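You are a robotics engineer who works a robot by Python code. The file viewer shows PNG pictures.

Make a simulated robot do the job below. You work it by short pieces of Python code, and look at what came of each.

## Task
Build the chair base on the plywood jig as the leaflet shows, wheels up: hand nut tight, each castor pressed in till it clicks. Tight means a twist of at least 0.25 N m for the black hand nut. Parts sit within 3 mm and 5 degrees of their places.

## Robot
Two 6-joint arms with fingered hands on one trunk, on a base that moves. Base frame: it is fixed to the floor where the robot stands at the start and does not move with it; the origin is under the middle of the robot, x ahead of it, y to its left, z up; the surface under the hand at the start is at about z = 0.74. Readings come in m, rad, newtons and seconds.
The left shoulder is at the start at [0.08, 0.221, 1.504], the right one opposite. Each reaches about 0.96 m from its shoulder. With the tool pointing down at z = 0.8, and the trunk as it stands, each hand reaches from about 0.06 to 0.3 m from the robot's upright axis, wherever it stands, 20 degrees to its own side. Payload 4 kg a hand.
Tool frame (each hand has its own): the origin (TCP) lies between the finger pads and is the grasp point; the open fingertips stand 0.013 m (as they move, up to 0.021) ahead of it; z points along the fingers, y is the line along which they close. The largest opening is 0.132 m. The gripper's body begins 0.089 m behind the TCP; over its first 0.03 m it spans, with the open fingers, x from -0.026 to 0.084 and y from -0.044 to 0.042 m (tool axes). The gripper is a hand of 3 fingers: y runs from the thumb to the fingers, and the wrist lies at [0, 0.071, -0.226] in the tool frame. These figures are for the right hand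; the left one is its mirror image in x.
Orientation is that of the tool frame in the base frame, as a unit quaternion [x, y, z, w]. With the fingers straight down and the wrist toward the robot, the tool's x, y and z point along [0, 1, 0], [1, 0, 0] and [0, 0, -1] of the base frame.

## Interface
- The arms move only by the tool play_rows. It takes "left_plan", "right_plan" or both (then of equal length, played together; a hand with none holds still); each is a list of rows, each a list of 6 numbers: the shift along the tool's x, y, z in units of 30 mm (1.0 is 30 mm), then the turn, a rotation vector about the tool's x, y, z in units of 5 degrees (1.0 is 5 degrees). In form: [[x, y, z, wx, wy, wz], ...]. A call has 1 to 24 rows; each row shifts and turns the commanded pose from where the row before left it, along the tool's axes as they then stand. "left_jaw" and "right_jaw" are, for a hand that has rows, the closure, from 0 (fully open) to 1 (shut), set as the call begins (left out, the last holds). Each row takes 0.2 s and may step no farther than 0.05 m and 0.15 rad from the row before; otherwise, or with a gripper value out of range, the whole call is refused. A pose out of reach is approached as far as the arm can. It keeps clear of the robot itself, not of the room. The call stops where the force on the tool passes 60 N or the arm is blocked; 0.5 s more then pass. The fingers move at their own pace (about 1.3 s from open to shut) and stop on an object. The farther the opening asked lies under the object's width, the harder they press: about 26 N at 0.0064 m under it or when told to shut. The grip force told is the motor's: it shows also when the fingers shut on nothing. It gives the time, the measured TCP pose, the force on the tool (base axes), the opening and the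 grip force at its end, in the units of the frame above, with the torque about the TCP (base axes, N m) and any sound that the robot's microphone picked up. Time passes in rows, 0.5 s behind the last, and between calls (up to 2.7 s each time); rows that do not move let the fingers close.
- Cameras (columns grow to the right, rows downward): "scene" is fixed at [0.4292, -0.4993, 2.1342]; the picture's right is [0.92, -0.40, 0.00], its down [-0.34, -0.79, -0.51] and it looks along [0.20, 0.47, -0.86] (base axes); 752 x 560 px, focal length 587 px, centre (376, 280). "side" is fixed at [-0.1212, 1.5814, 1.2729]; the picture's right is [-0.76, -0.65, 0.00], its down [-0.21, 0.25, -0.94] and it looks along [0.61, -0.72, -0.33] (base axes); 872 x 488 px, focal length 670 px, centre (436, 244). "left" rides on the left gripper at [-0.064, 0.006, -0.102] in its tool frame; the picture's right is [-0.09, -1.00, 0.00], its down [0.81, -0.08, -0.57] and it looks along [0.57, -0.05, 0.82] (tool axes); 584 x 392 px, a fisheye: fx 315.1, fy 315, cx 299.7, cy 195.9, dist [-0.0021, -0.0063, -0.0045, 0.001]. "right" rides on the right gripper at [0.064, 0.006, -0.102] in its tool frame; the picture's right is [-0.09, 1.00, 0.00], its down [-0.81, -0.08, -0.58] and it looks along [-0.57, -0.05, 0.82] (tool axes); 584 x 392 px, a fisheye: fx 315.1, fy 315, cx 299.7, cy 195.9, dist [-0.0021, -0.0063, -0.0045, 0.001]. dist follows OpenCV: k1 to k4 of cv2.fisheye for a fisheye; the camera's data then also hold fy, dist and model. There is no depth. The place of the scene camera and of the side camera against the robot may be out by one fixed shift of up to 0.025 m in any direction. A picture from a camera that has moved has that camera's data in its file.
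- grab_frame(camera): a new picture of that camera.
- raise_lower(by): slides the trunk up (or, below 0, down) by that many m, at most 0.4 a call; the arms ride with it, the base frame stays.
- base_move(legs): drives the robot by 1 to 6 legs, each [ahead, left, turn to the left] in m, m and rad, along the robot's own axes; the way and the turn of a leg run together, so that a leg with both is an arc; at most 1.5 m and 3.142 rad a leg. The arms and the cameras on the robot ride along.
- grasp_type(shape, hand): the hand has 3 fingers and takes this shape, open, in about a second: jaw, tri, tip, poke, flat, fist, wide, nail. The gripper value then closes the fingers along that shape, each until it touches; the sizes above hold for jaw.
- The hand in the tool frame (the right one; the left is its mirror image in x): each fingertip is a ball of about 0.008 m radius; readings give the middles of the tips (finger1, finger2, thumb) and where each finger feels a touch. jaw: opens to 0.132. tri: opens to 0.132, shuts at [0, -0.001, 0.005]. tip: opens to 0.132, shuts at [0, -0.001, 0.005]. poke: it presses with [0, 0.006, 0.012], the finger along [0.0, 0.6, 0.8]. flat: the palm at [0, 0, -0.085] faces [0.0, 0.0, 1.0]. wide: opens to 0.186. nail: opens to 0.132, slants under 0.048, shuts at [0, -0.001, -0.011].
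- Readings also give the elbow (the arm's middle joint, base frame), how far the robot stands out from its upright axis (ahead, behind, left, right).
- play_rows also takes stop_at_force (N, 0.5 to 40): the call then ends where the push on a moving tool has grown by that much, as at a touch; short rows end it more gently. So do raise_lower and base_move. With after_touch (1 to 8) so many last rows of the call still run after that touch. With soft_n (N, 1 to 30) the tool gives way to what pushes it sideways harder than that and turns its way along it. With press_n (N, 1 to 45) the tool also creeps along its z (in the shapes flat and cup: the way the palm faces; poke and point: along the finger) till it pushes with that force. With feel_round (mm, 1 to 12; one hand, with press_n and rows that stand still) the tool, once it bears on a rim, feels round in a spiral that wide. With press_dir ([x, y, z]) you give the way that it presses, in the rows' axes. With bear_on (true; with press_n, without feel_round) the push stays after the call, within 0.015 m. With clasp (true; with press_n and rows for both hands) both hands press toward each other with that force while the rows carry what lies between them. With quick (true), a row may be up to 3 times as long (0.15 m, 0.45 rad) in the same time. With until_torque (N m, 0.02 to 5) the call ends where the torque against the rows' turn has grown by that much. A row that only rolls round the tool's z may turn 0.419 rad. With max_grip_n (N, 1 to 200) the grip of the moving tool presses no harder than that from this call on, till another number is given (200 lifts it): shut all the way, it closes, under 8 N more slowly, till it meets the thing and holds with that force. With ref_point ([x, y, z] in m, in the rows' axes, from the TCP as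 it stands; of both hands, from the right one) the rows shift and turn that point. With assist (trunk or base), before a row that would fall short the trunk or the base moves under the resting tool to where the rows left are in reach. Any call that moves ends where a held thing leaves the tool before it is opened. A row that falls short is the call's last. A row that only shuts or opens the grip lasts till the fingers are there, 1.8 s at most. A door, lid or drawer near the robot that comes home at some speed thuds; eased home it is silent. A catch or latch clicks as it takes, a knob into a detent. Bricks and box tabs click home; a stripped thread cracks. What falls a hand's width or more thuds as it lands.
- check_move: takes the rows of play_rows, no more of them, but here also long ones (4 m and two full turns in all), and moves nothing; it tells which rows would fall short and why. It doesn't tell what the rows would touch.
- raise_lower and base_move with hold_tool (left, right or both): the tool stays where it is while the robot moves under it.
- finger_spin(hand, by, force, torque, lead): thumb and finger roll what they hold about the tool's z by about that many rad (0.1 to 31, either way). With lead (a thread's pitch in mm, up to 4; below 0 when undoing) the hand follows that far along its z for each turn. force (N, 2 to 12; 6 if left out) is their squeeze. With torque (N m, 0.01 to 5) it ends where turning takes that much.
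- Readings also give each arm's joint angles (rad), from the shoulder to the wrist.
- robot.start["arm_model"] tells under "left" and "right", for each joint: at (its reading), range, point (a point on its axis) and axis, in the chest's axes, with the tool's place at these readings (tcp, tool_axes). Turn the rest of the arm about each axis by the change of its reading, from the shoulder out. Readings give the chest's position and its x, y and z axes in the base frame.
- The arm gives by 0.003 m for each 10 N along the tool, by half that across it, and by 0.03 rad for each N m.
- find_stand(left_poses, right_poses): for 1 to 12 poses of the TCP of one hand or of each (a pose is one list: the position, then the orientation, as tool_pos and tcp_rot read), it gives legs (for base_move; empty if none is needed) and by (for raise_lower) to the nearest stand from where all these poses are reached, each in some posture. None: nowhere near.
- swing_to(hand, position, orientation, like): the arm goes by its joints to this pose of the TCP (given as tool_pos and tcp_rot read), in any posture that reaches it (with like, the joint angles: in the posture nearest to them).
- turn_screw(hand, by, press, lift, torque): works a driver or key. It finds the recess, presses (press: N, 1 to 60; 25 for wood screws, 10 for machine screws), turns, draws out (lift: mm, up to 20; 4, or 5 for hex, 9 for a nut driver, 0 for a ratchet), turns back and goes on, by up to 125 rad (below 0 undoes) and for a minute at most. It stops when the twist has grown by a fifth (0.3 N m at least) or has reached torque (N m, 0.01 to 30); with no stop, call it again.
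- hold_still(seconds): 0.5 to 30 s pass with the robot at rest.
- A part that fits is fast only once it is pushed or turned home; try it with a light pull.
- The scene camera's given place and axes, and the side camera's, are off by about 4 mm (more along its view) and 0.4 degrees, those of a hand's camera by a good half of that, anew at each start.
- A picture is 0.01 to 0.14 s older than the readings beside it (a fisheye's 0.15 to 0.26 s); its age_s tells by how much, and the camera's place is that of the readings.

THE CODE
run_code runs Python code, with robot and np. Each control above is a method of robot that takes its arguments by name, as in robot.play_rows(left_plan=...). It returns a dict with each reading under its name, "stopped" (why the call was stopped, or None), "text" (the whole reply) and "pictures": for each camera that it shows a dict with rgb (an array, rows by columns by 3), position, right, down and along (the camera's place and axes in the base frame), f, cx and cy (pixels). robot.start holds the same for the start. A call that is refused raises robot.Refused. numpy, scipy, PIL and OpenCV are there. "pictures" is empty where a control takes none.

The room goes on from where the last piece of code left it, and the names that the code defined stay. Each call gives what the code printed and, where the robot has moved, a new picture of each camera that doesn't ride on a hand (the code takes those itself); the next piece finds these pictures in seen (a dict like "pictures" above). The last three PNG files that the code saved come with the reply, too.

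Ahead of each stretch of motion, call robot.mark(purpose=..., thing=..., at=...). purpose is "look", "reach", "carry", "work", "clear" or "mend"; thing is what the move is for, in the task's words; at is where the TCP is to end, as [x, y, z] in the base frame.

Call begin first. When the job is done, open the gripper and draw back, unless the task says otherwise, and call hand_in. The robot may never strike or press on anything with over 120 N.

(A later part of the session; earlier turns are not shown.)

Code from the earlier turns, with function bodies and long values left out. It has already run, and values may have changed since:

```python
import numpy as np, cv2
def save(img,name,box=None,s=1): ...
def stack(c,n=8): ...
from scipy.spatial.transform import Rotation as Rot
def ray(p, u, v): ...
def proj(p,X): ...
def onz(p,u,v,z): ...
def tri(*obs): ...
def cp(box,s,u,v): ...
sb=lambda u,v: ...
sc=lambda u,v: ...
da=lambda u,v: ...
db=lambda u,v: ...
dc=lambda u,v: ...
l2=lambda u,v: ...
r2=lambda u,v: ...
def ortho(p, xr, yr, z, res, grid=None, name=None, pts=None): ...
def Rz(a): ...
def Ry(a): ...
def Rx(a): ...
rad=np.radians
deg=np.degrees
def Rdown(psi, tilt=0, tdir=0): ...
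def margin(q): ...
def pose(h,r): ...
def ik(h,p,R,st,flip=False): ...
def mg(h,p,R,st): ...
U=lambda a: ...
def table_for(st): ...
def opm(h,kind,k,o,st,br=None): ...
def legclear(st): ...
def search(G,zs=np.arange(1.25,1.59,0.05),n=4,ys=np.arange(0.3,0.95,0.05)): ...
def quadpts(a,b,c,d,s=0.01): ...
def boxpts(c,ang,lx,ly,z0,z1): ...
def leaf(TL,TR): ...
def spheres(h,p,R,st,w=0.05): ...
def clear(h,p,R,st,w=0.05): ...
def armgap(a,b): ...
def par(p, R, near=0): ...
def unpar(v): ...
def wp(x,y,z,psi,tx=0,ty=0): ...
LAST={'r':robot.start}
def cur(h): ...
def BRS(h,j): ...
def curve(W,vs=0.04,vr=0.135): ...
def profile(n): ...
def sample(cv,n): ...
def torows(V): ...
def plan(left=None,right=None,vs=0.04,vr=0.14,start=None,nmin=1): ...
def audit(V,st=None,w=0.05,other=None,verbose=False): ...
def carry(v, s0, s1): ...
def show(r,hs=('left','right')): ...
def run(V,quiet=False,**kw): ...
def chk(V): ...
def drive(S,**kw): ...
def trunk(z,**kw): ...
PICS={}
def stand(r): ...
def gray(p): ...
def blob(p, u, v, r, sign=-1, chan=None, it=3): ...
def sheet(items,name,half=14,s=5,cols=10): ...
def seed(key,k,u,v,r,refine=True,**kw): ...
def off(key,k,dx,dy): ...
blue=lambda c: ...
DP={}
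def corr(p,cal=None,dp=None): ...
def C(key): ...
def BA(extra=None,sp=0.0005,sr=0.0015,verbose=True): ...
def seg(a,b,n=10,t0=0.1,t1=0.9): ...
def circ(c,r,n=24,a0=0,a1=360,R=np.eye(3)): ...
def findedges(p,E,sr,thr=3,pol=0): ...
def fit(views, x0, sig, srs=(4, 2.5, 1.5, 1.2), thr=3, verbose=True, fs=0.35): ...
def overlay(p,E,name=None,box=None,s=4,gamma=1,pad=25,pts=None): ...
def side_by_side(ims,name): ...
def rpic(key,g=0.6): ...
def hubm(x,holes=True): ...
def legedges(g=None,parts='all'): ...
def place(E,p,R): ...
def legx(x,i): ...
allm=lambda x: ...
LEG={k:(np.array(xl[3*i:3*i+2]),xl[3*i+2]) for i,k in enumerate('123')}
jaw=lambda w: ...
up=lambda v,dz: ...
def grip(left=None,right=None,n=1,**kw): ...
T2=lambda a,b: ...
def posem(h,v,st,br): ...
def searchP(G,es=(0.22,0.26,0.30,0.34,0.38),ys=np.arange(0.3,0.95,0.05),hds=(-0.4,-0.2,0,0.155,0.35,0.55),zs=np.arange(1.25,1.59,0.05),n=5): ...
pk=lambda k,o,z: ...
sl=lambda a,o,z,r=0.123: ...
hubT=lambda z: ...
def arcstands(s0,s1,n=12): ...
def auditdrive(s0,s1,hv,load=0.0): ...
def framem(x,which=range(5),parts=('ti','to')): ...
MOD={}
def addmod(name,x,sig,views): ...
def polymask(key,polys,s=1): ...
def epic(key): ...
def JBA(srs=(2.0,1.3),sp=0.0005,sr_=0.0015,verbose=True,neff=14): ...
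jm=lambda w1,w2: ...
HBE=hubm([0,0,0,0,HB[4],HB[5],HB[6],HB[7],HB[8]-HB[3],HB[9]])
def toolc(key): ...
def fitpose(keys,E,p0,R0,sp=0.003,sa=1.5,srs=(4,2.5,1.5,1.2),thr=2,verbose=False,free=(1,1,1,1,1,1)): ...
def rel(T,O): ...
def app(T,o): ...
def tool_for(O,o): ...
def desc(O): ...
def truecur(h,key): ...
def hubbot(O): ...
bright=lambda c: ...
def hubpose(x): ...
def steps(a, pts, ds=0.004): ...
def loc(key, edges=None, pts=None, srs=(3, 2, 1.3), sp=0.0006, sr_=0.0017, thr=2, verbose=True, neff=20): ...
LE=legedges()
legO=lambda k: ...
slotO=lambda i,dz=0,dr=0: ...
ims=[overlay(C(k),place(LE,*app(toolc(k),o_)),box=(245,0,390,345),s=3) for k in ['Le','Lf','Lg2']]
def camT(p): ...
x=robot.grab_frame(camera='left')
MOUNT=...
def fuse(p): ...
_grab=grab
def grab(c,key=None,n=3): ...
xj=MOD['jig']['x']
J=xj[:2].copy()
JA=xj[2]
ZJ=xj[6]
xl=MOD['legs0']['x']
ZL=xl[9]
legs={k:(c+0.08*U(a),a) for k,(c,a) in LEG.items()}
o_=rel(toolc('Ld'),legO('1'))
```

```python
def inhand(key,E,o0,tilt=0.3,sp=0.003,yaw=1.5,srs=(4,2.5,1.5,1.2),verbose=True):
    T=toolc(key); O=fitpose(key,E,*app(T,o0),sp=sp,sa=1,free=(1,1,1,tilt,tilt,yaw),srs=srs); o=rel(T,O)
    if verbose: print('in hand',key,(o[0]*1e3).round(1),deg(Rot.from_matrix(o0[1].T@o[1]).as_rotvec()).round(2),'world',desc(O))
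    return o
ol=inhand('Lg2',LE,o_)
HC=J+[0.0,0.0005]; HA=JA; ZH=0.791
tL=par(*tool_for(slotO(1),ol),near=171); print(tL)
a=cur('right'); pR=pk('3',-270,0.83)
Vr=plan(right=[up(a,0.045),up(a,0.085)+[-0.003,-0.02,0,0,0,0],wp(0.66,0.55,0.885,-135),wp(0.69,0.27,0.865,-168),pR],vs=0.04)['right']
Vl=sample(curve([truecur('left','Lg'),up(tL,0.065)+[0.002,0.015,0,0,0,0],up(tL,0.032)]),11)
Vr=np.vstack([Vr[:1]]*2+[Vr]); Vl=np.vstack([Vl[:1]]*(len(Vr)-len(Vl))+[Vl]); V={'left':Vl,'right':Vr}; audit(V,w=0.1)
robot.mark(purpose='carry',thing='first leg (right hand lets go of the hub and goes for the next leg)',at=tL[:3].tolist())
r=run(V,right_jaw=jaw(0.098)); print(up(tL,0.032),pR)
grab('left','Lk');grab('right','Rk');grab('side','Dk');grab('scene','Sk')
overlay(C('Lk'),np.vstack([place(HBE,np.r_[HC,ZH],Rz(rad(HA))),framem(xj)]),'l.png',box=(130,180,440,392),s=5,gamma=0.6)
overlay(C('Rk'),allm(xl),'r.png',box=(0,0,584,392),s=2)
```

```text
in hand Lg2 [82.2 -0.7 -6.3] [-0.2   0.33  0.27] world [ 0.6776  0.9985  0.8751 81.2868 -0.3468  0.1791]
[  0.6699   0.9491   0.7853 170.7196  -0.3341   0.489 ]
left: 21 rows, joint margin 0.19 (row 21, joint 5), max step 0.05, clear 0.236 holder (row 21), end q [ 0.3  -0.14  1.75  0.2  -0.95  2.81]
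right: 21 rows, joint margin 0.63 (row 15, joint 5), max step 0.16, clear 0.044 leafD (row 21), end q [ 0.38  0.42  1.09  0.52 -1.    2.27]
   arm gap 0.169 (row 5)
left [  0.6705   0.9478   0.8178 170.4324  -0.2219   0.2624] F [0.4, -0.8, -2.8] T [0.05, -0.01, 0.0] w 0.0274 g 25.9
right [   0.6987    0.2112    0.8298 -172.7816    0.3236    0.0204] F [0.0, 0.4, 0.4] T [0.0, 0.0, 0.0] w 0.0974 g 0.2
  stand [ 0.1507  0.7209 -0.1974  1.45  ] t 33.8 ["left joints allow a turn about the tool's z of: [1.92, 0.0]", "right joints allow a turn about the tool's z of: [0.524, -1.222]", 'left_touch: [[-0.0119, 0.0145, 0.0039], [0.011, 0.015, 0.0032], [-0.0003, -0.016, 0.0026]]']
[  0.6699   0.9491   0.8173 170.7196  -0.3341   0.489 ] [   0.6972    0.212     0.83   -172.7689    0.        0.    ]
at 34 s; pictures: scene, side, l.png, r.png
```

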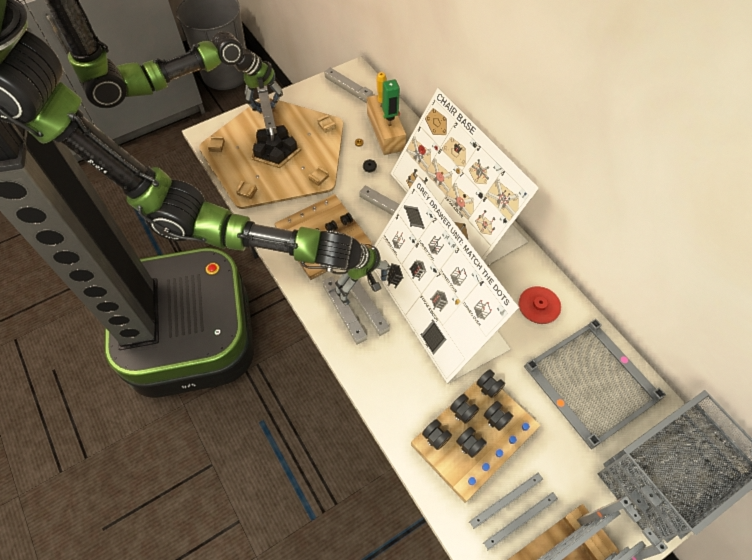

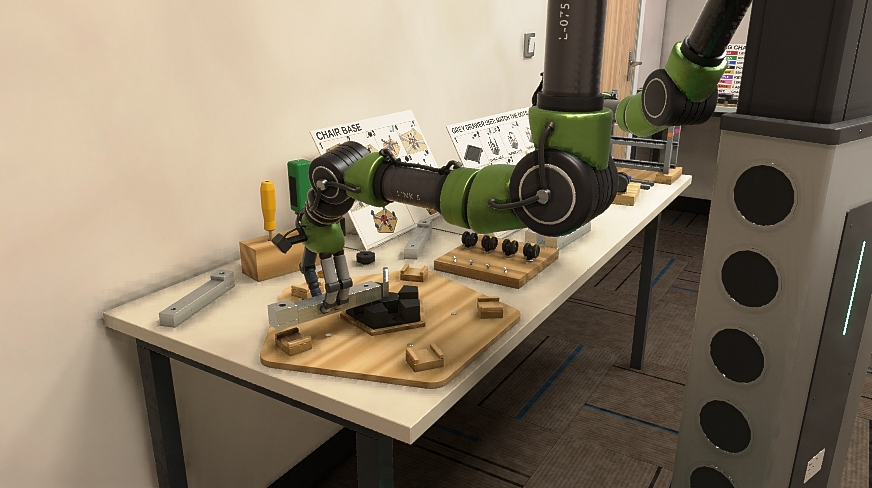

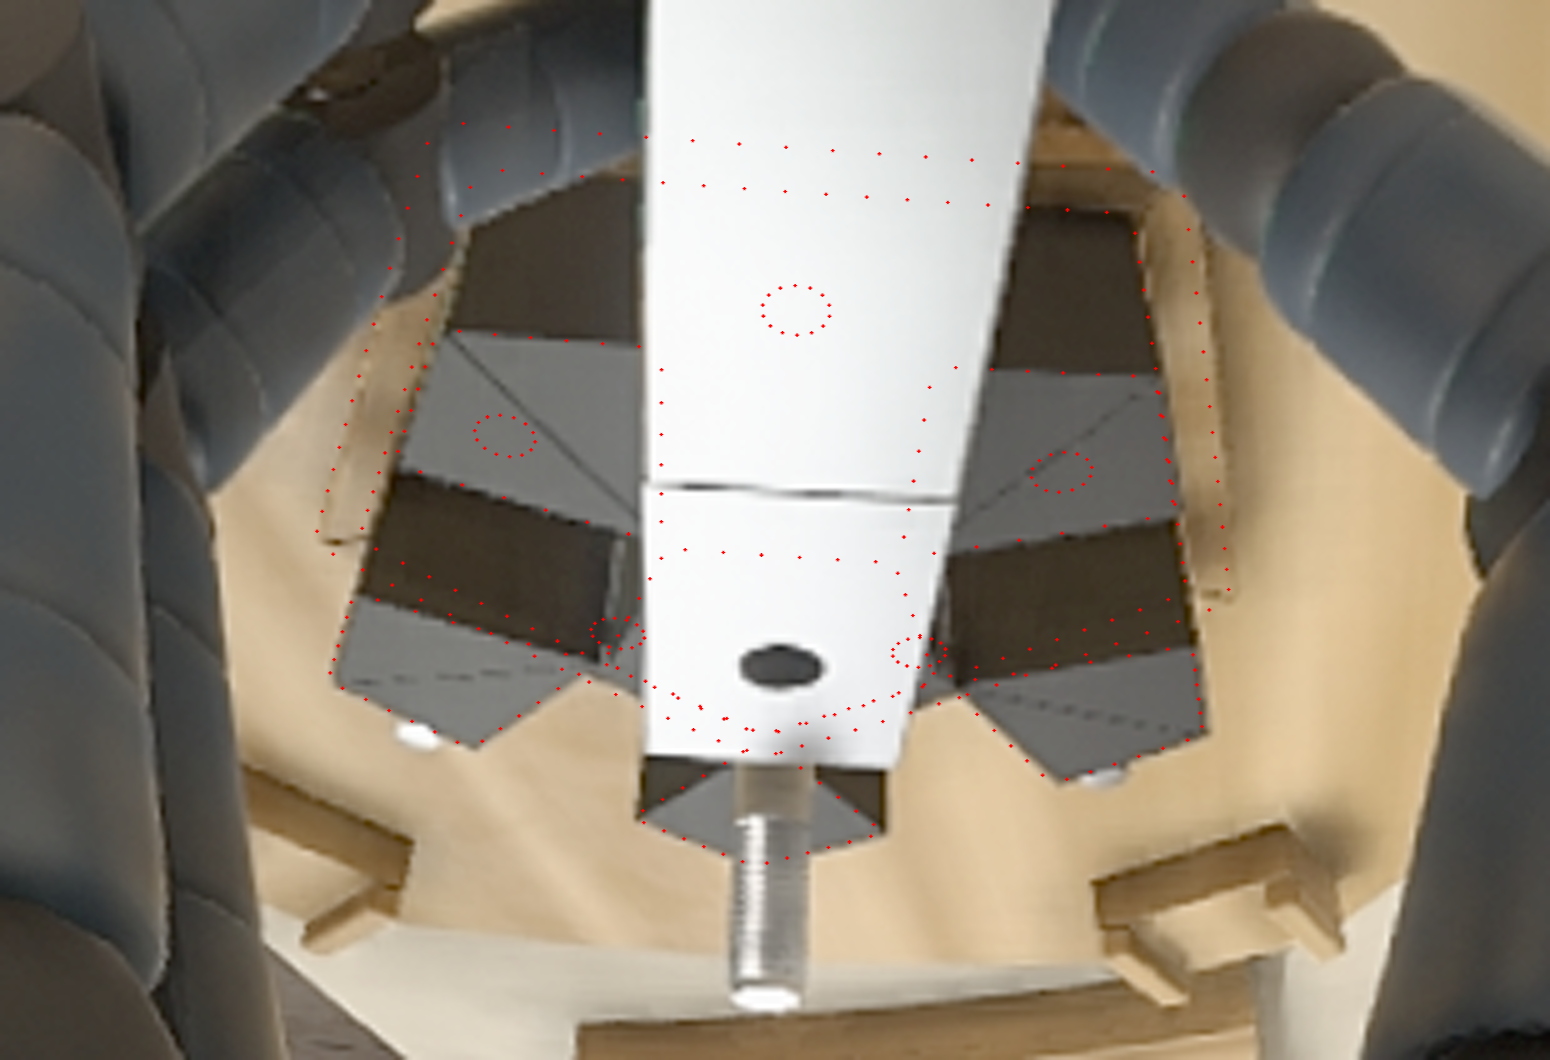

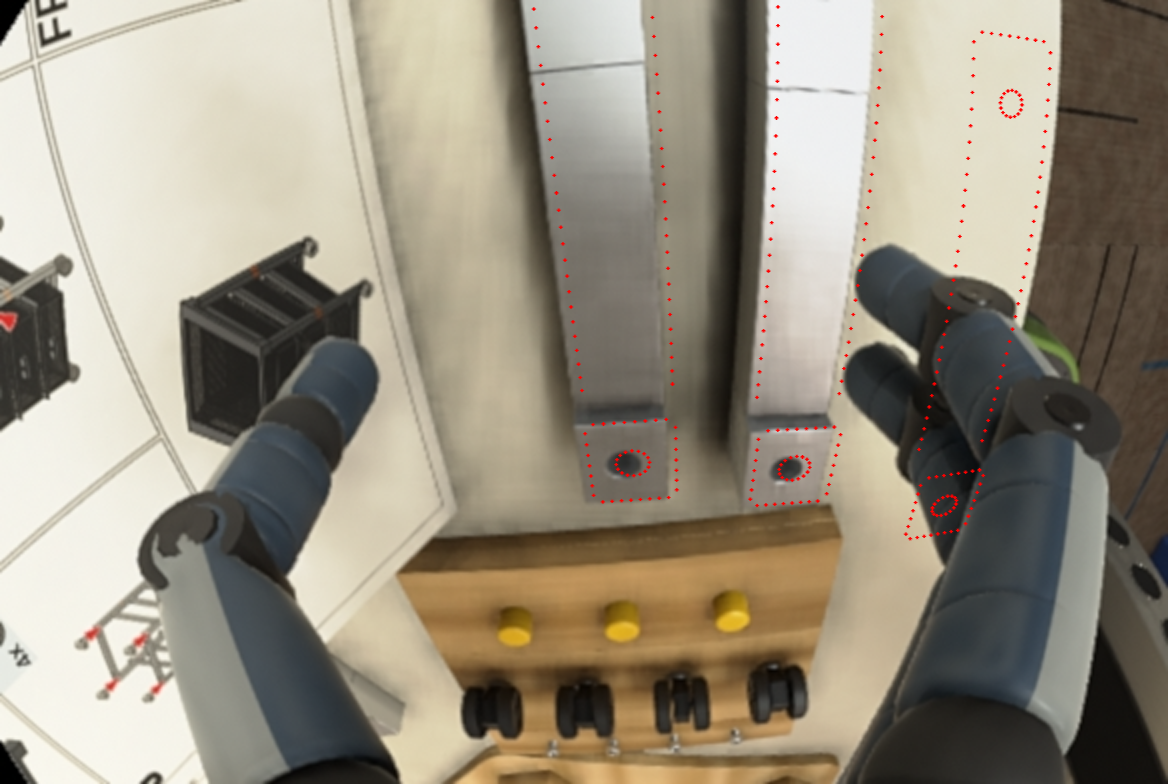

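```python
def legs23(x): return np.vstack([legx(x,1),legx(x,2)])
loc('Rk',legs23(xl),srs=(7,4,2,1.3),sp=0.002)
MOD['legs0']['views']['Rk']=legs23
HBT=HBE[HBE[:,2]>-0.001]
hub1=lambda x:place(HBT,np.array(x[:3]),Rz(rad(x[3])))
S5=lambda q:[(130+a/5,180+b/5) for a,b in q]
polymask('Lk',[S5([(640,-900),(1150,-900),(905,775),(638,765)]),S5([(725,760),(820,760),(812,1020),(722,1020)]),S5([(0,0),(640,0),(640,160),(470,240),(210,500),(0,500)]),S5([(1040,0),(1550,0),(1550,560),(1260,300),(1040,90)])])
addmod('hub1',[*HC,ZH,HA],[0.002,0.002,0.002,1],{'Lk':hub1,'Sk':hub1,'Dk':hub1})
MOD['jig']['views']['Lk']=lambda x:np.vstack([framem(x,[0,2],('to',)),framem(x,[1],('to','bo'))])
def vis(key,E,polys): pass
side_by_side([overlay(C('Sk'),hub1(MOD['hub1']['x']),s=9,gamma=0.6,pad=8),overlay(C('Dk'),hub1(MOD['hub1']['x']),s=9,gamma=0.6,pad=12)],'a.png')
del MOD['hub1']['views']['Sk'],MOD['hub1']['views']['Dk']
JBA(srs=(3,2,1.3))
```

```text
loc Rk [-3.04  0.12 -0.75] [-0.04  0.02  0.04] chi2 44.0 edges 183 260 med 0.29 
chi2 497 shift [-1.8336  9.6761 -5.5723]
left [1.1 1.5 2.1] [ 0.12 -0.12  0.09] +- [0.5 0.6 0.8] [0.06 0.07 0.07]
right [-1.4 -0.7 -2.1] [-0.03 -0.12 -0.05] +- [0.4 0.7 0.7] [0.08 0.07 0.07]
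scene [-6.6 -3.4 15.9] [-0.04  0.08  0.04] +- [4.3 3.4 2.9] [0.12 0.16 0.09]
side [-5.5  6.4 -7.1] [ 0.02 -0.06  0.  ] +- [2.5 2.7 3. ] [0.11 0.1  0.1 ]
jig [0.6512, 0.8245, 8.9424, 0.7612, 0.0592, 0.0664, 0.7537] 
    +- [0.0004, 0.0004, 0.108, 0.0009, 0.0001, 0.0001, 0.0009]
hub0 [0.6997, -0.0004, 8.2776, 0.7781, 0.0578, 0.0156, 0.0205, 0.0429, 0.7545, 0.0045] 
    +- [0.0003, 0.0003, 0.0857, 0.0009, 0.0001, 0.0001, 0.0001, 0.0001, 0.0009, 0.0001]
legs0 [0.5817, 0.1548, 98.7772, 0.6448, 0.1325, 95.2591, 0.7081, 0.132, 97.2447, 0.7647, 0.0296, 0.0211, 0.1573, 0.0177, 0.0357, 0.0082, 0.0042, 0.0057] 
    +- [0.0003, 0.0003, 0.0789, 0.0003, 0.0003, 0.076, 0.0003, 0.0003, 0.0839, 0.0009, 0.0001, 0.0002, 0.0003, 0.0002, 0.0002, 0.0002, 0.0001, 0.0001]
hub1 [0.6513, 0.8255, 0.7913, 8.7669] 
    +- [0.0004, 0.0006, 0.0009, 0.1682]
{'L0 pts': 1, 'Ra pts': 0, 'Rb pts': 1, 'Rc pts': 3, 'Sa pts': 4, 'La pts': 0, 'Lb pts': 1, 'Lc pts': 3, 'D0 pts': 10, 'S0 pts': 2, 'Lg pts': 2, 'Rh pts': 1, 'Ri pts': 0, 'Lg jig': 17, 'Rg jig': 16, 'D0 jig': 14, 'S0 jig': 8, 'Rh jig': 19, 'Lk jig': 27, 'Rb hub0': 13, 'Rc hub0': 13, 'Rd hub0': 21, 'Sa hub0': 11, 'Lc hub0': 15, 'L0 legs0': 16, 'Lb legs0': 25, 'Lc legs0': 24, 'Ra legs0': 14, 'Rb legs0': 14, 'Rc legs0': 18, 'La legs0': 27, 'Ld legs0': 24, 'S0 legs0': 17, 'Rk legs0': 29, 'Lk hub1': 15}
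{'L0': [0.3, -0.6, -0.0, -0.07, -0.05, -0.06], 'La': [-0.1, 0.2, -0.3, 0.04, 0.03, -0.02], 'Lb': [1.2, -0.4, -0.3, -0.03, -0.06, 0.02], 'Lc': [-0.5, -0.3, 1.0, -0.09, 0.01, 0.0], 'Ld': [-0.1, 0.1, -0.4, 0.05, 0.05, -0.01], 'Lg': [0.5, 0.4, 0.2, -0.03, -0.04, 0.05], 'Lk': [-0.5, -0.5, -0.0, -0.02, -0.03, -0.05], 'Ra': [-0.6, 0.3, 0.3, 0.06, 0.05, 0.04], 'Rb': [1.0, -0.5, 0.3, 0.01, -0.09, 0.01], 'Rc': [0.3, 0.8, 0.1, -0.02, -0.0, -0.04], 'Rd': [-0.2, 0.6, -0.3, -0.02, 0.03, -0.02], 'Rg': [-0.6, 0.4, -1.0, 0.05, 0.03, 0.08], 'Rh': [0.5, 0.2, 1.1, 0.02, 0.0, -0.09], 'Ri': [-0.0, -0.2, -0.3, -0.02, 0.0, -0.0], 'Rk': [-1.2, -0.0, -0.1, -0.02, 0.05, 0.02]}
at 34 s; pictures: a.png
```

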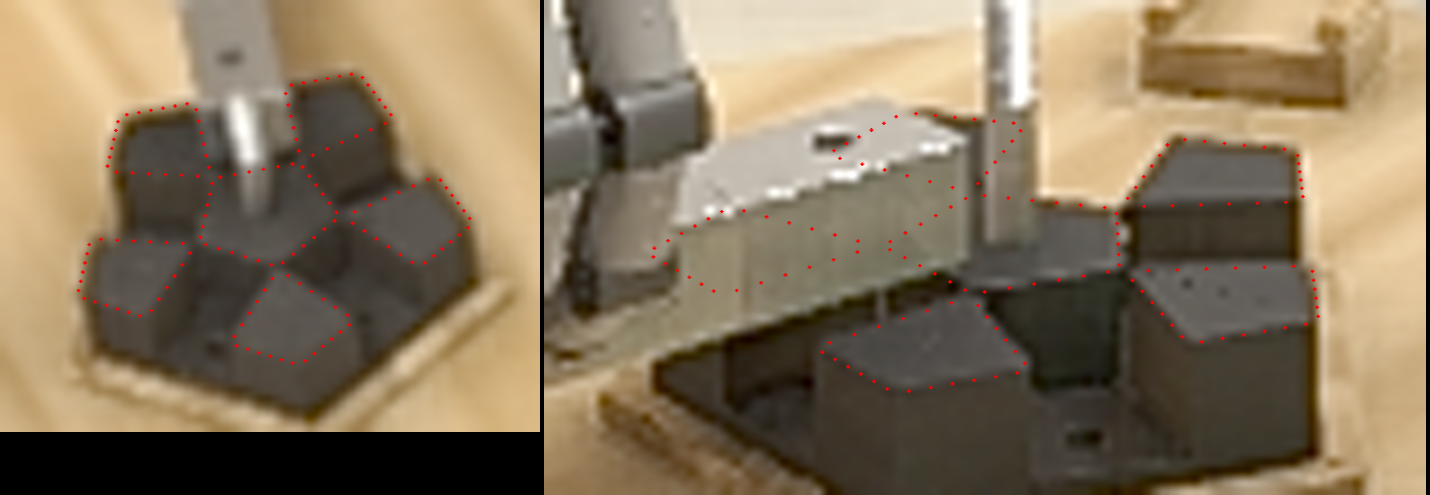

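```python
def refresh():
    global xj,J,JA,ZJ,xl,ZL,legs,HC,ZH,HA
    xj=MOD['jig']['x']; J=xj[:2].copy(); JA=xj[2]; ZJ=xj[6]; xl=MOD['legs0']['x']; ZL=xl[9]
    LEG.update({k:(np.array(xl[3*i:3*i+2]),xl[3*i+2]) for i,k in enumerate('123')}); legs={k:(c+0.08*U(a),a) for k,(c,a) in LEG.items()}
    x=MOD['hub1']['x']; HC=x[:2].copy(); ZH=x[2]; HA=x[3]
refresh()
def alias(key,new,mask=None): PICS[new]=dict(PICS[key],mask=mask); DP[new]=DP.get(key,np.zeros(6)); return new
def slotO(i,dz=0,dr=0):
    # pin hole over the hub's hole, far end over the jig's rest
    a=HC+(0.043+dr)*U(HA+72*i); b=J+0.2*U(JA+72*i); d=b-a
    return np.r_[a,ZH+dz],Rz(np.arctan2(d[1],d[0]))
def legerr(key,o,i):
    e=rel(slotO(i),app(toolc(key),o)); f=e[0]+e[1]@[0.157,0,0]; print('leg vs slot: radial %.1f lateral %.1f up %.1f | far end lateral %.1f up %.1f | roll %.1f'%(*e[0]*1e3,f[1]*1e3,f[2]*1e3,deg(e[1][2,1]))); return e
ol=inhand(alias('Lk','Lk2'),LE,rel(toolc('Ld'),legO('1'))); legerr('Lk',ol,1)
tL=par(*tool_for(slotO(1,dr=0.0003),ol),near=171)
loc('Rk',legs23(xl),sp=0.002); gR=pk('3',-270,ZL-0.005)
V=plan(left=[up(tL,0.0265)],right=[up(gR,0.03),gR],start={'left':truecur('left','Lk'),'right':truecur('right','Rk')},vs=0.015); audit(V)
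r=run(V,right_jaw=jaw(0.046)); print(up(tL,0.0265),gR)
grab('left','Ll');grab('right','Rl')
```

```text
in hand Lk2 [82.8 -1.2 -4.7] [-0.05  0.61  0.16] world [ 0.6569  0.8655  0.8218 80.5434  0.0255  0.4086]
leg vs slot: radial -2.7 lateral 0.8 up 30.5 | far end lateral -0.3 up 29.4 | roll -0.0
loc Rk [-1.3   0.26 -0.39] [-0.04  0.02  0.03] chi2 39.9 edges 182 260 med 0.26 
left: 7 rows, joint margin 0.20 (row 7, joint 5), max step 0.00, clear 0.261 holder (row 7), end q [ 0.31 -0.14  1.74  0.2  -0.94  2.8 ]
right: 7 rows, joint margin 0.69 (row 7, joint 2), max step 0.07, clear 0.031 leafD (row 7), end q [ 0.38  0.51  0.73  0.64 -0.77  2.08]
   arm gap 0.345 (row 0)
left [  0.6721   0.9516   0.8149 171.0783  -0.3346   0.9201] F [-0.2, -1.2, -2.4] T [-0.01, 0.0, 0.04] w 0.0274 g 26.3
right [   0.6993    0.2109    0.7613 -172.7816   -0.2172   -0.4198] F [3.0, 0.2, 4.9] T [0.0, 0.23, -0.03] w 0.0453 g 0.0
  stand [ 0.1483  0.7211 -0.1973  1.4501] t 35.7 ["left joints allow a turn about the tool's z of: [1.92, 0.0]", "right joints allow a turn about the tool's z of: [0.524, -0.349]", 'left_touch: [[-0.0118, 0.0139, 0.0046], [0.0117, 0.0137, 0.0041], [-0.0007, -0.0159, 0.0026]]', 'right_touch: [[0.011, 0.0483, -0.0026], [-0.0127, 0.0481, -0.0042], -]']
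[  0.6702   0.9503   0.8142 170.8328  -0.1488   0.7519] [   0.698     0.2114    0.7597 -172.7553    0.        0.    ]
at 36 s; pictures: scene, side
```

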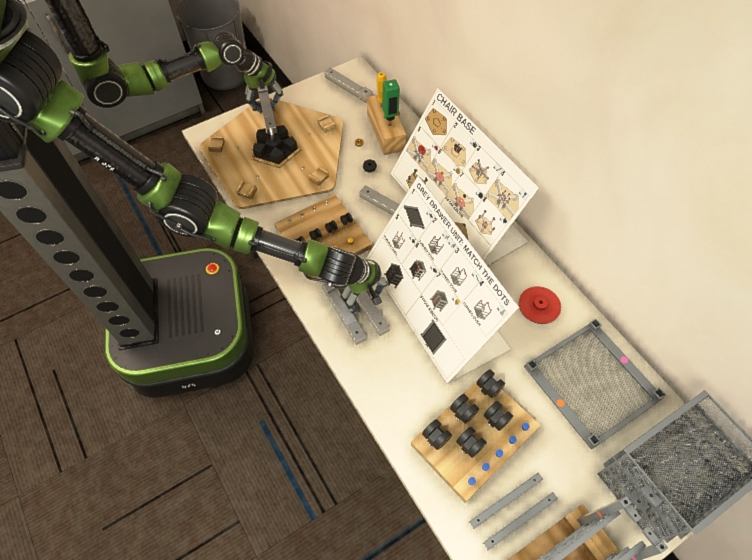

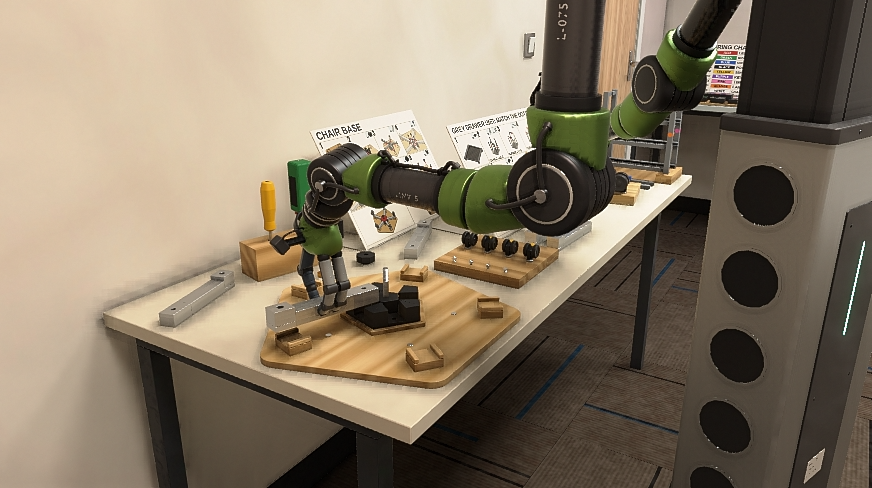

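```python
robot.mark(purpose='reach',thing='second leg',at=gR[:3].tolist())
r=grip(right=1)
grab('right','Rm'); grab('left','Ll')
hubE=lambda:hub1(MOD['hub1']['x'])
PICS['Ll']['mask']=PICS['Lk']['mask']
loc('Ll',np.vstack([hubE(),MOD['jig']['views']['Lk'](xj)]),srs=(5,3,1.5))
ol=inhand(alias('Ll','Ll2'),LE,rel(toolc('Ld'),legO('1'))); legerr('Ll',ol,1)
overlay(C('Ll'),np.vstack([hubE(),place(LE,*app(toolc('Ll'),ol))]),'l.png',box=(170,200,400,380),s=6,gamma=0.7)
overlay(C('Rm'),legs23(xl),'r.png',box=(0,0,584,392),s=2)
```

```text
right [   0.6977    0.2102    0.7584 -172.7816   -0.0656   -0.2478] F [0.0, 0.0, 0.8] T [-0.01, -0.04, 0.0] w 0.0265 g 26.2
  stand [ 0.1497  0.7197 -0.1974  1.45  ] t 37.4 ["right joints allow a turn about the tool's z of: [0.524, -0.349]", 'right_touch: [[0.012, 0.0147, 0.0056], [-0.0114, 0.0152, 0.0049], [-0.0004, -0.0153, 0.0028]]']
  tips [[0.0121, 0.02, 0.0054], [-0.012, 0.0199, 0.0045], [0.0001, -0.0207, 0.0033]]
loc Ll [-0.22  0.14 -0.59] [-0.01 -0.03 -0.01] chi2 17.9 edges 134 214 med 0.16 
in hand Ll2 [82.8 -1.3 -4.7] [-0.03  0.61  0.17] world [ 0.6598  0.8687  0.8176 81.1195  0.212  -0.2142]
leg vs slot: radial 1.0 lateral -1.5 up 26.3 | far end lateral -1.0 up 26.8 | roll 0.2
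at 37 s; pictures: scene, side, l.png, r.png
```

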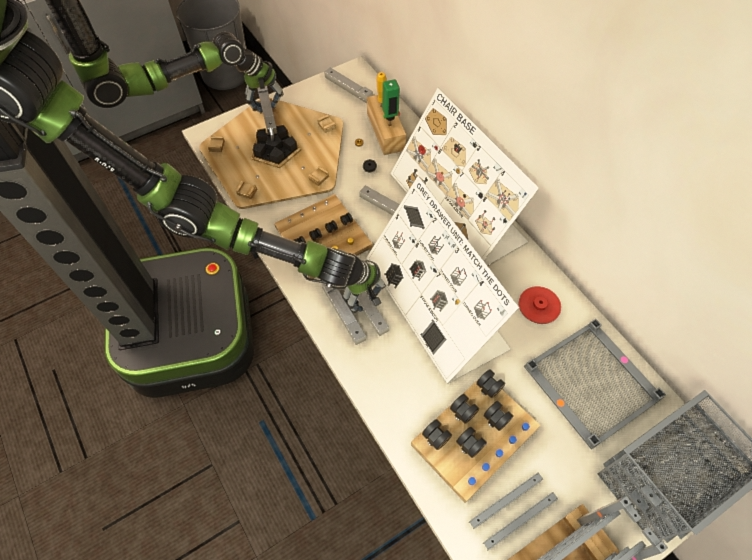

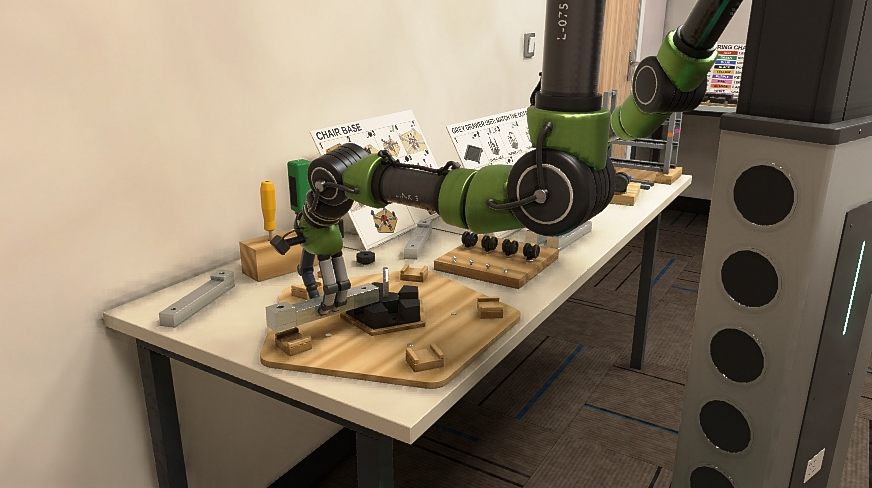

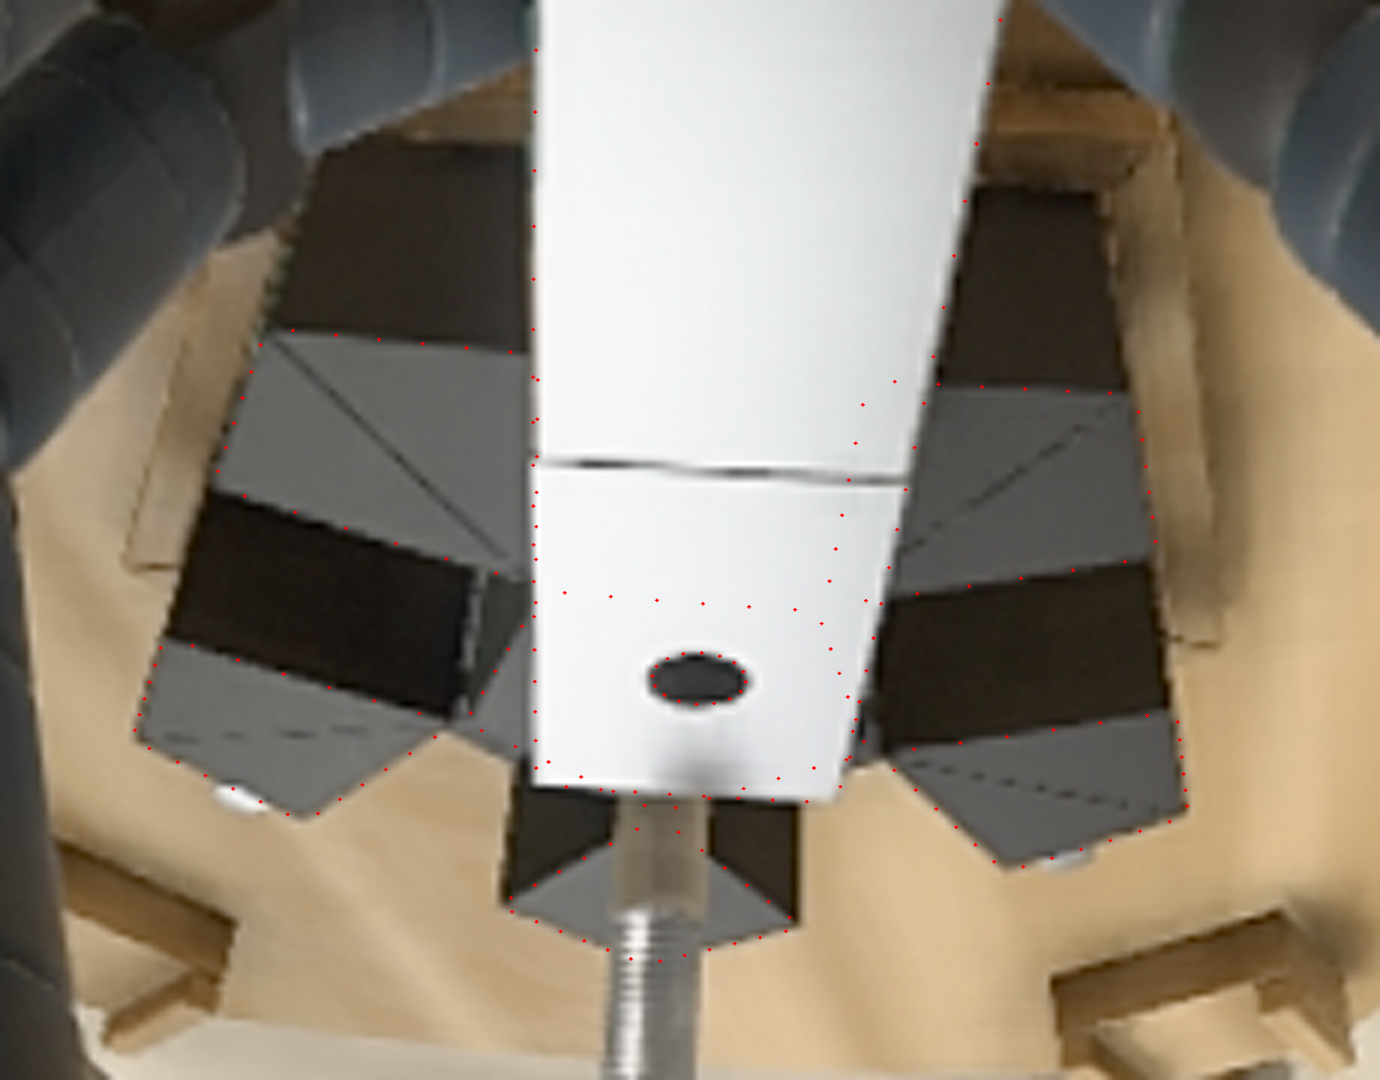

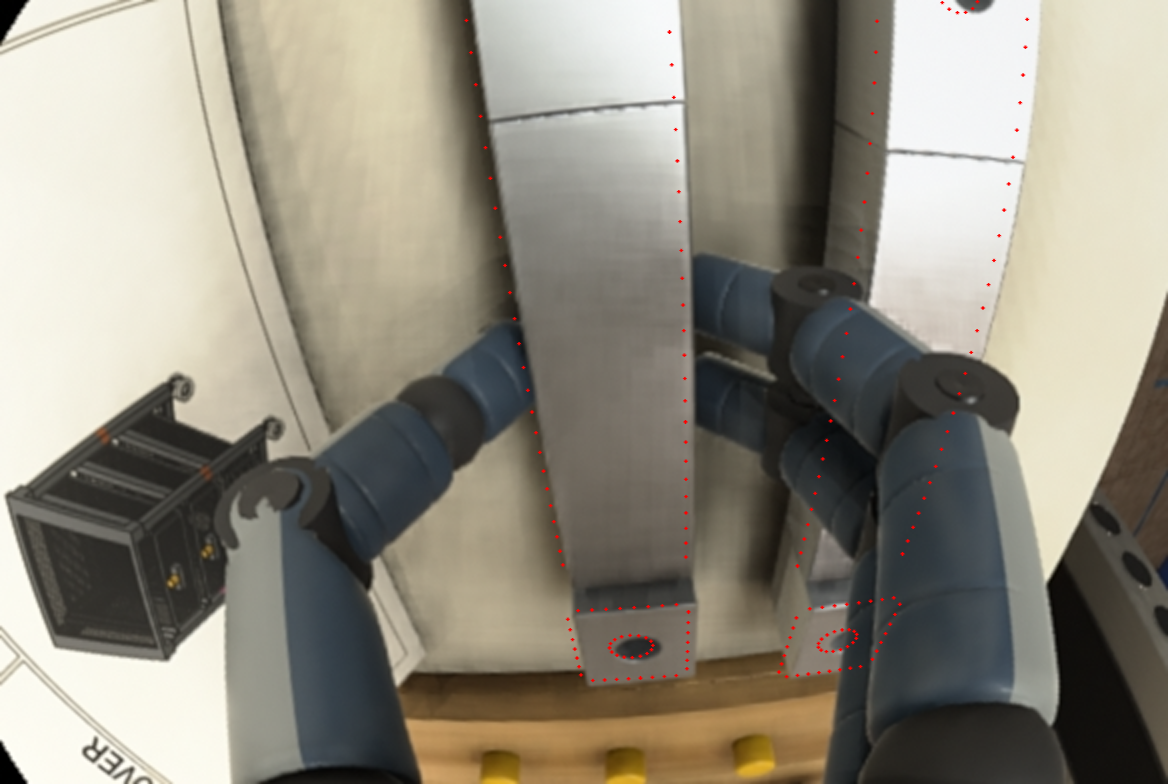

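```python
robot.mark(purpose='carry',thing='first leg',at=tL[:3].tolist())
tL=par(*tool_for(slotO(1,dr=0.0003),ol),near=171); a=truecur('left','Ll'); print(a,up(tL,0.0255))
r=run({'left':steps(a,[up(tL,0.0255)])})
grab('left','Ln'); PICS['Ln']['mask']=PICS['Lk']['mask']
loc('Ln',np.vstack([hubE(),MOD['jig']['views']['Lk'](xj)]),srs=(5,3,1.5)); legerr('Ln',ol,1); print(truecur('left','Ln'))
```

```text
[  0.6715   0.9508   0.8142 171.0094  -0.3413   0.9553] [  0.6702   0.9503   0.8132 170.8306  -0.1271   0.7415]
left [  0.6695   0.952    0.813  170.9912  -0.098    0.821 ] F [0.1, 0.5, -2.1] T [0.04, -0.01, 0.04] w 0.0274 g 26.1
  stand [ 0.1497  0.7197 -0.1974  1.45  ] t 38.0 ["left joints allow a turn about the tool's z of: [1.92, 0.0]", 'left_touch: [[-0.0119, 0.0148, 0.0033], [0.0125, 0.0133, 0.0037], [-0.0006, -0.0158, 0.0034]]']
loc Ln [ 1.4  -1.34  0.9 ] [-0.05  0.03  0.12] chi2 34.9 edges 137 214 med 0.15 
leg vs slot: radial 1.2 lateral -0.9 up 26.1 | far end lateral -0.1 up 26.4 | roll -0.0
[  0.6708   0.9511   0.814  171.1072  -0.1106   0.8534]
at 38 s; pictures: scene, side
```

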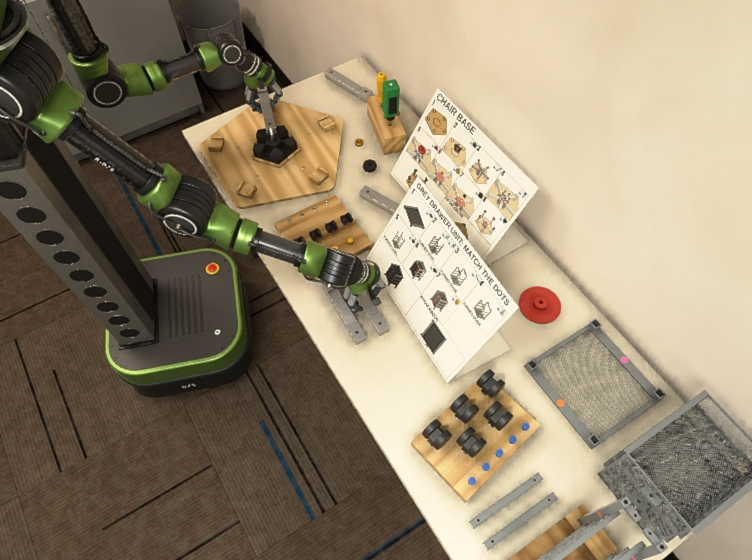

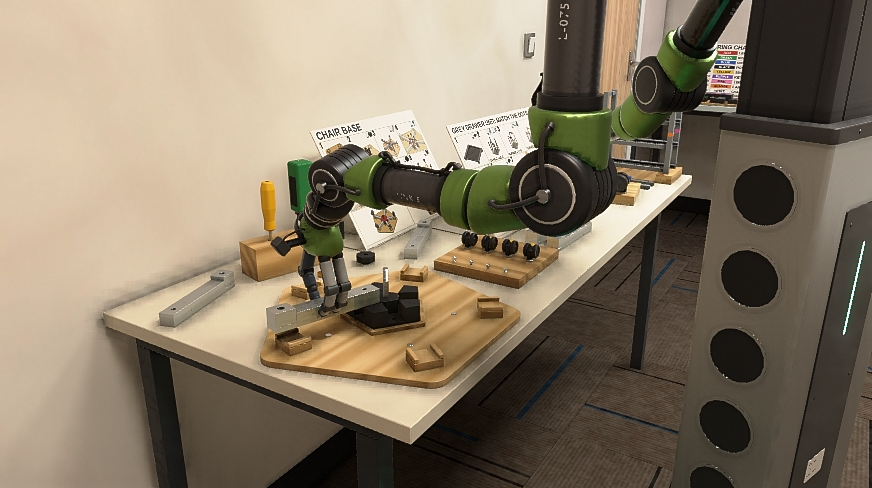

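```python
grab('left','Lo'); PICS['Lo']['mask']=PICS['Lk']['mask']; print(PICS['Lo']['position'],PICS['Ln']['position'])
loc('Lo',np.vstack([hubE(),MOD['jig']['views']['Lk'](xj)]),srs=(5,3,1.5)); legerr('Lo',ol,1); print(truecur('left','Lo'))
print(np.abs(PICS['Lo']['rgb'].astype(float)-PICS['Ln']['rgb']).mean(),np.abs(PICS['Ll']['rgb'].astype(float)-PICS['Ln']['rgb']).mean())
for k in ('Ll','Ln','Lo'):
    loc(k,np.vstack([hubE(),MOD['jig']['views']['Lk'](xj)]),srs=(5,3,1.5),sp=0.003,neff=100); print(truecur('left',k))
```

```text
[0.6737 1.0151 0.9158] [0.6737 1.0151 0.9158]
loc Lo [ 1.41 -1.33  0.92] [-0.04  0.03  0.12] chi2 35.1 edges 137 214 med 0.16 
leg vs slot: radial 1.2 lateral -0.9 up 26.1 | far end lateral -0.1 up 26.5 | roll -0.0
[  0.6708   0.9511   0.814  171.105   -0.1092   0.8564]
3.96203609868605 2.408303047246296
loc Ll [-0.34  0.1  -0.81] [-0.09 -0.08  0.02] chi2 81.7 edges 136 214 med 0.16 
[  0.6714   0.9508   0.814  171.0387  -0.2964   0.877 ]
loc Ln [ 1.6  -1.54  0.86] [-0.02  0.11  0.07] chi2 98.6 edges 136 214 med 0.15 
[  0.671    0.9509   0.8139 171.0614  -0.1907   0.8839]
loc Lo [ 1.54 -1.45  0.96] [0.   0.09 0.09] chi2 96.2 edges 137 214 med 0.15 
[  0.6709   0.951    0.814  171.0761  -0.1704   0.9001]
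at 38 s; pictures: none, as the robot has not moved
```

```python
LOG=[]
def fine(h,d,dpsi=0,dt=(0,0),ds=0.003,**kw):
    a=cur(h); b=a+np.r_[d,dpsi,dt]; r=run({h:steps(a,[b],ds)},**kw); return r
def legcheck(h,key,o,i,mask=None,edges=None):
    grab(h,key); PICS[key]['mask']=mask
    loc(key,edges,srs=(5,3,1.5),sp=0.0012,neff=60)
    o=inhand(alias(key,key+'_'),LE,o,tilt=0.3); legerr(key,o,i); print('true',truecur(h,key)); return o
r=fine('left',[0,0,-0.006],stop_at_force=3)
EL=np.vstack([hubE(),MOD['jig']['views']['Lk'](xj)])
ol2=legcheck('left','Lp',ol,1,PICS['Lk']['mask'],EL)
```

```text
left [  0.6711   0.9511   0.8074 170.9912   0.0637   0.8083] F [-0.2, -0.8, -2.6] T [0.03, 0.03, -0.03] w 0.0274 g 26.6
  stand [ 0.1498  0.7196 -0.1974  1.45  ] t 39.0 ["left joints allow a turn about the tool's z of: [1.92, 0.0]", 'left_touch: [[-0.0123, 0.0142, 0.004], [0.0124, 0.0147, 0.0046], [0.0002, -0.0159, 0.0024]]']
loc Lp [-0.32 -0.95  1.56] [-0.07  0.01 -0.01] chi2 68.7 edges 150 214 med 0.19 
in hand Lp_ [82.8 -1.2 -4.7] [-0.04  0.12 -0.01] world [ 0.658   0.869   0.8117 81.0363 -0.1942  0.1061]
leg vs slot: radial 1.0 lateral 0.3 up 20.4 | far end lateral 0.6 up 20.2 | roll -0.2
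true [  0.6698   0.951    0.8081 170.9413   0.0428   0.757 ]
at 39 s; pictures: scene, side
```

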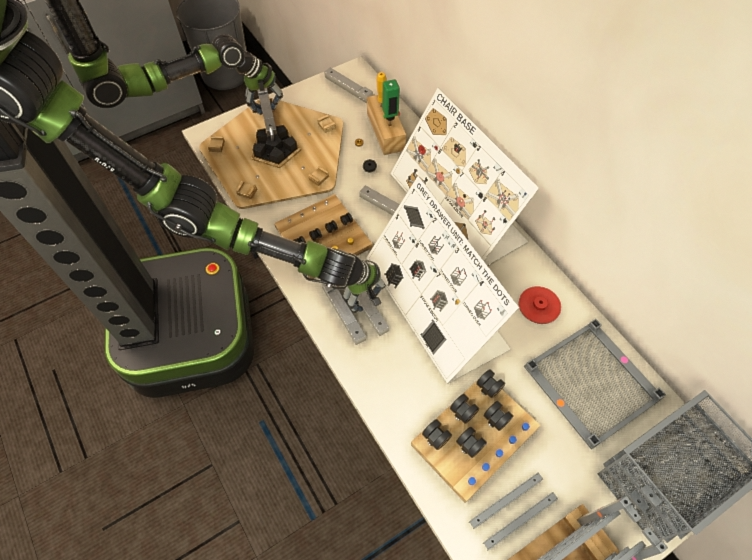

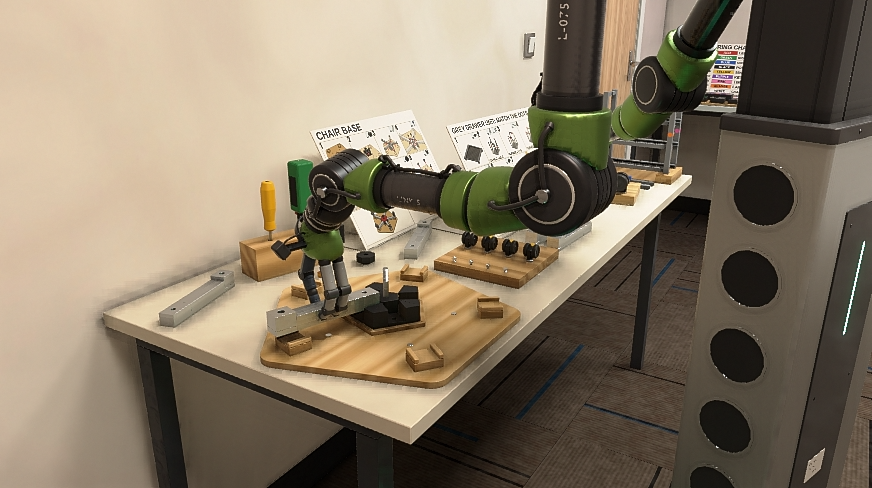

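```python
u=U(HA+72); v=U(HA+162); a=cur('left'); d=-0.0008*u-0.0002*v
r=run({'left':steps(a,[a+np.r_[d,-0.010,-0.1,0,0],a+np.r_[d,-0.024,-0.1,0,0]],0.005)},stop_at_force=5)
ol2=legcheck('left','Lq',ol2,1,PICS['Lk']['mask'],EL); grab('side','Dq')
overlay(C('Lq'),np.vstack([hubE(),place(LE,*slotO(1))]),'l.png',box=(170,220,400,392),s=6,gamma=0.7)
overlay(C('Dq'),None,'a.png',box=(255,270,430,370),s=8)
```

```text
STOPPED: stopped in row 6 (left hand): the force on the tool changed by as much as was asked; the commanded pose now lies on the row's line, as far along as the tool got
left [  0.6693   0.951    0.7863 170.9912   0.0637   0.8083] F [-0.8, -0.5, -0.7] T [-0.03, 0.02, -0.01] w 0.0274 g 26.7
  stand [ 0.1497  0.7197 -0.1974  1.45  ] t 41.0 ["left joints allow a turn about the tool's z of: [2.094, 0.0]", "stopped in row 6 (left hand): the force on the tool changed by as much as was asked; the commanded pose now lies on the row's line, as far along as the tool got", 'left_touch: [[-0.0125, 0.0143, 0.0033], [0.0124, 0.0135, 0.0038], [0.0001, -0.0154, 0.0032]]']
loc Lq [-0.09 -0.73  0.26] [-0.03 -0.09  0.02] chi2 89.9 edges 183 214 med 0.2 
in hand Lq_ [82.6 -1.2 -6.1] [-0.    0.66 -0.03] world [ 0.658   0.8687  0.7915 81.0617 -0.2314  0.6773]
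leg vs slot: radial 0.7 lateral 0.3 up 0.2 | far end lateral 0.6 up -1.5 | roll -0.3
true [  0.6697   0.9506   0.7867 171.0049   0.1766   0.8337]
at 41 s; pictures: scene, side, l.png, a.png
```

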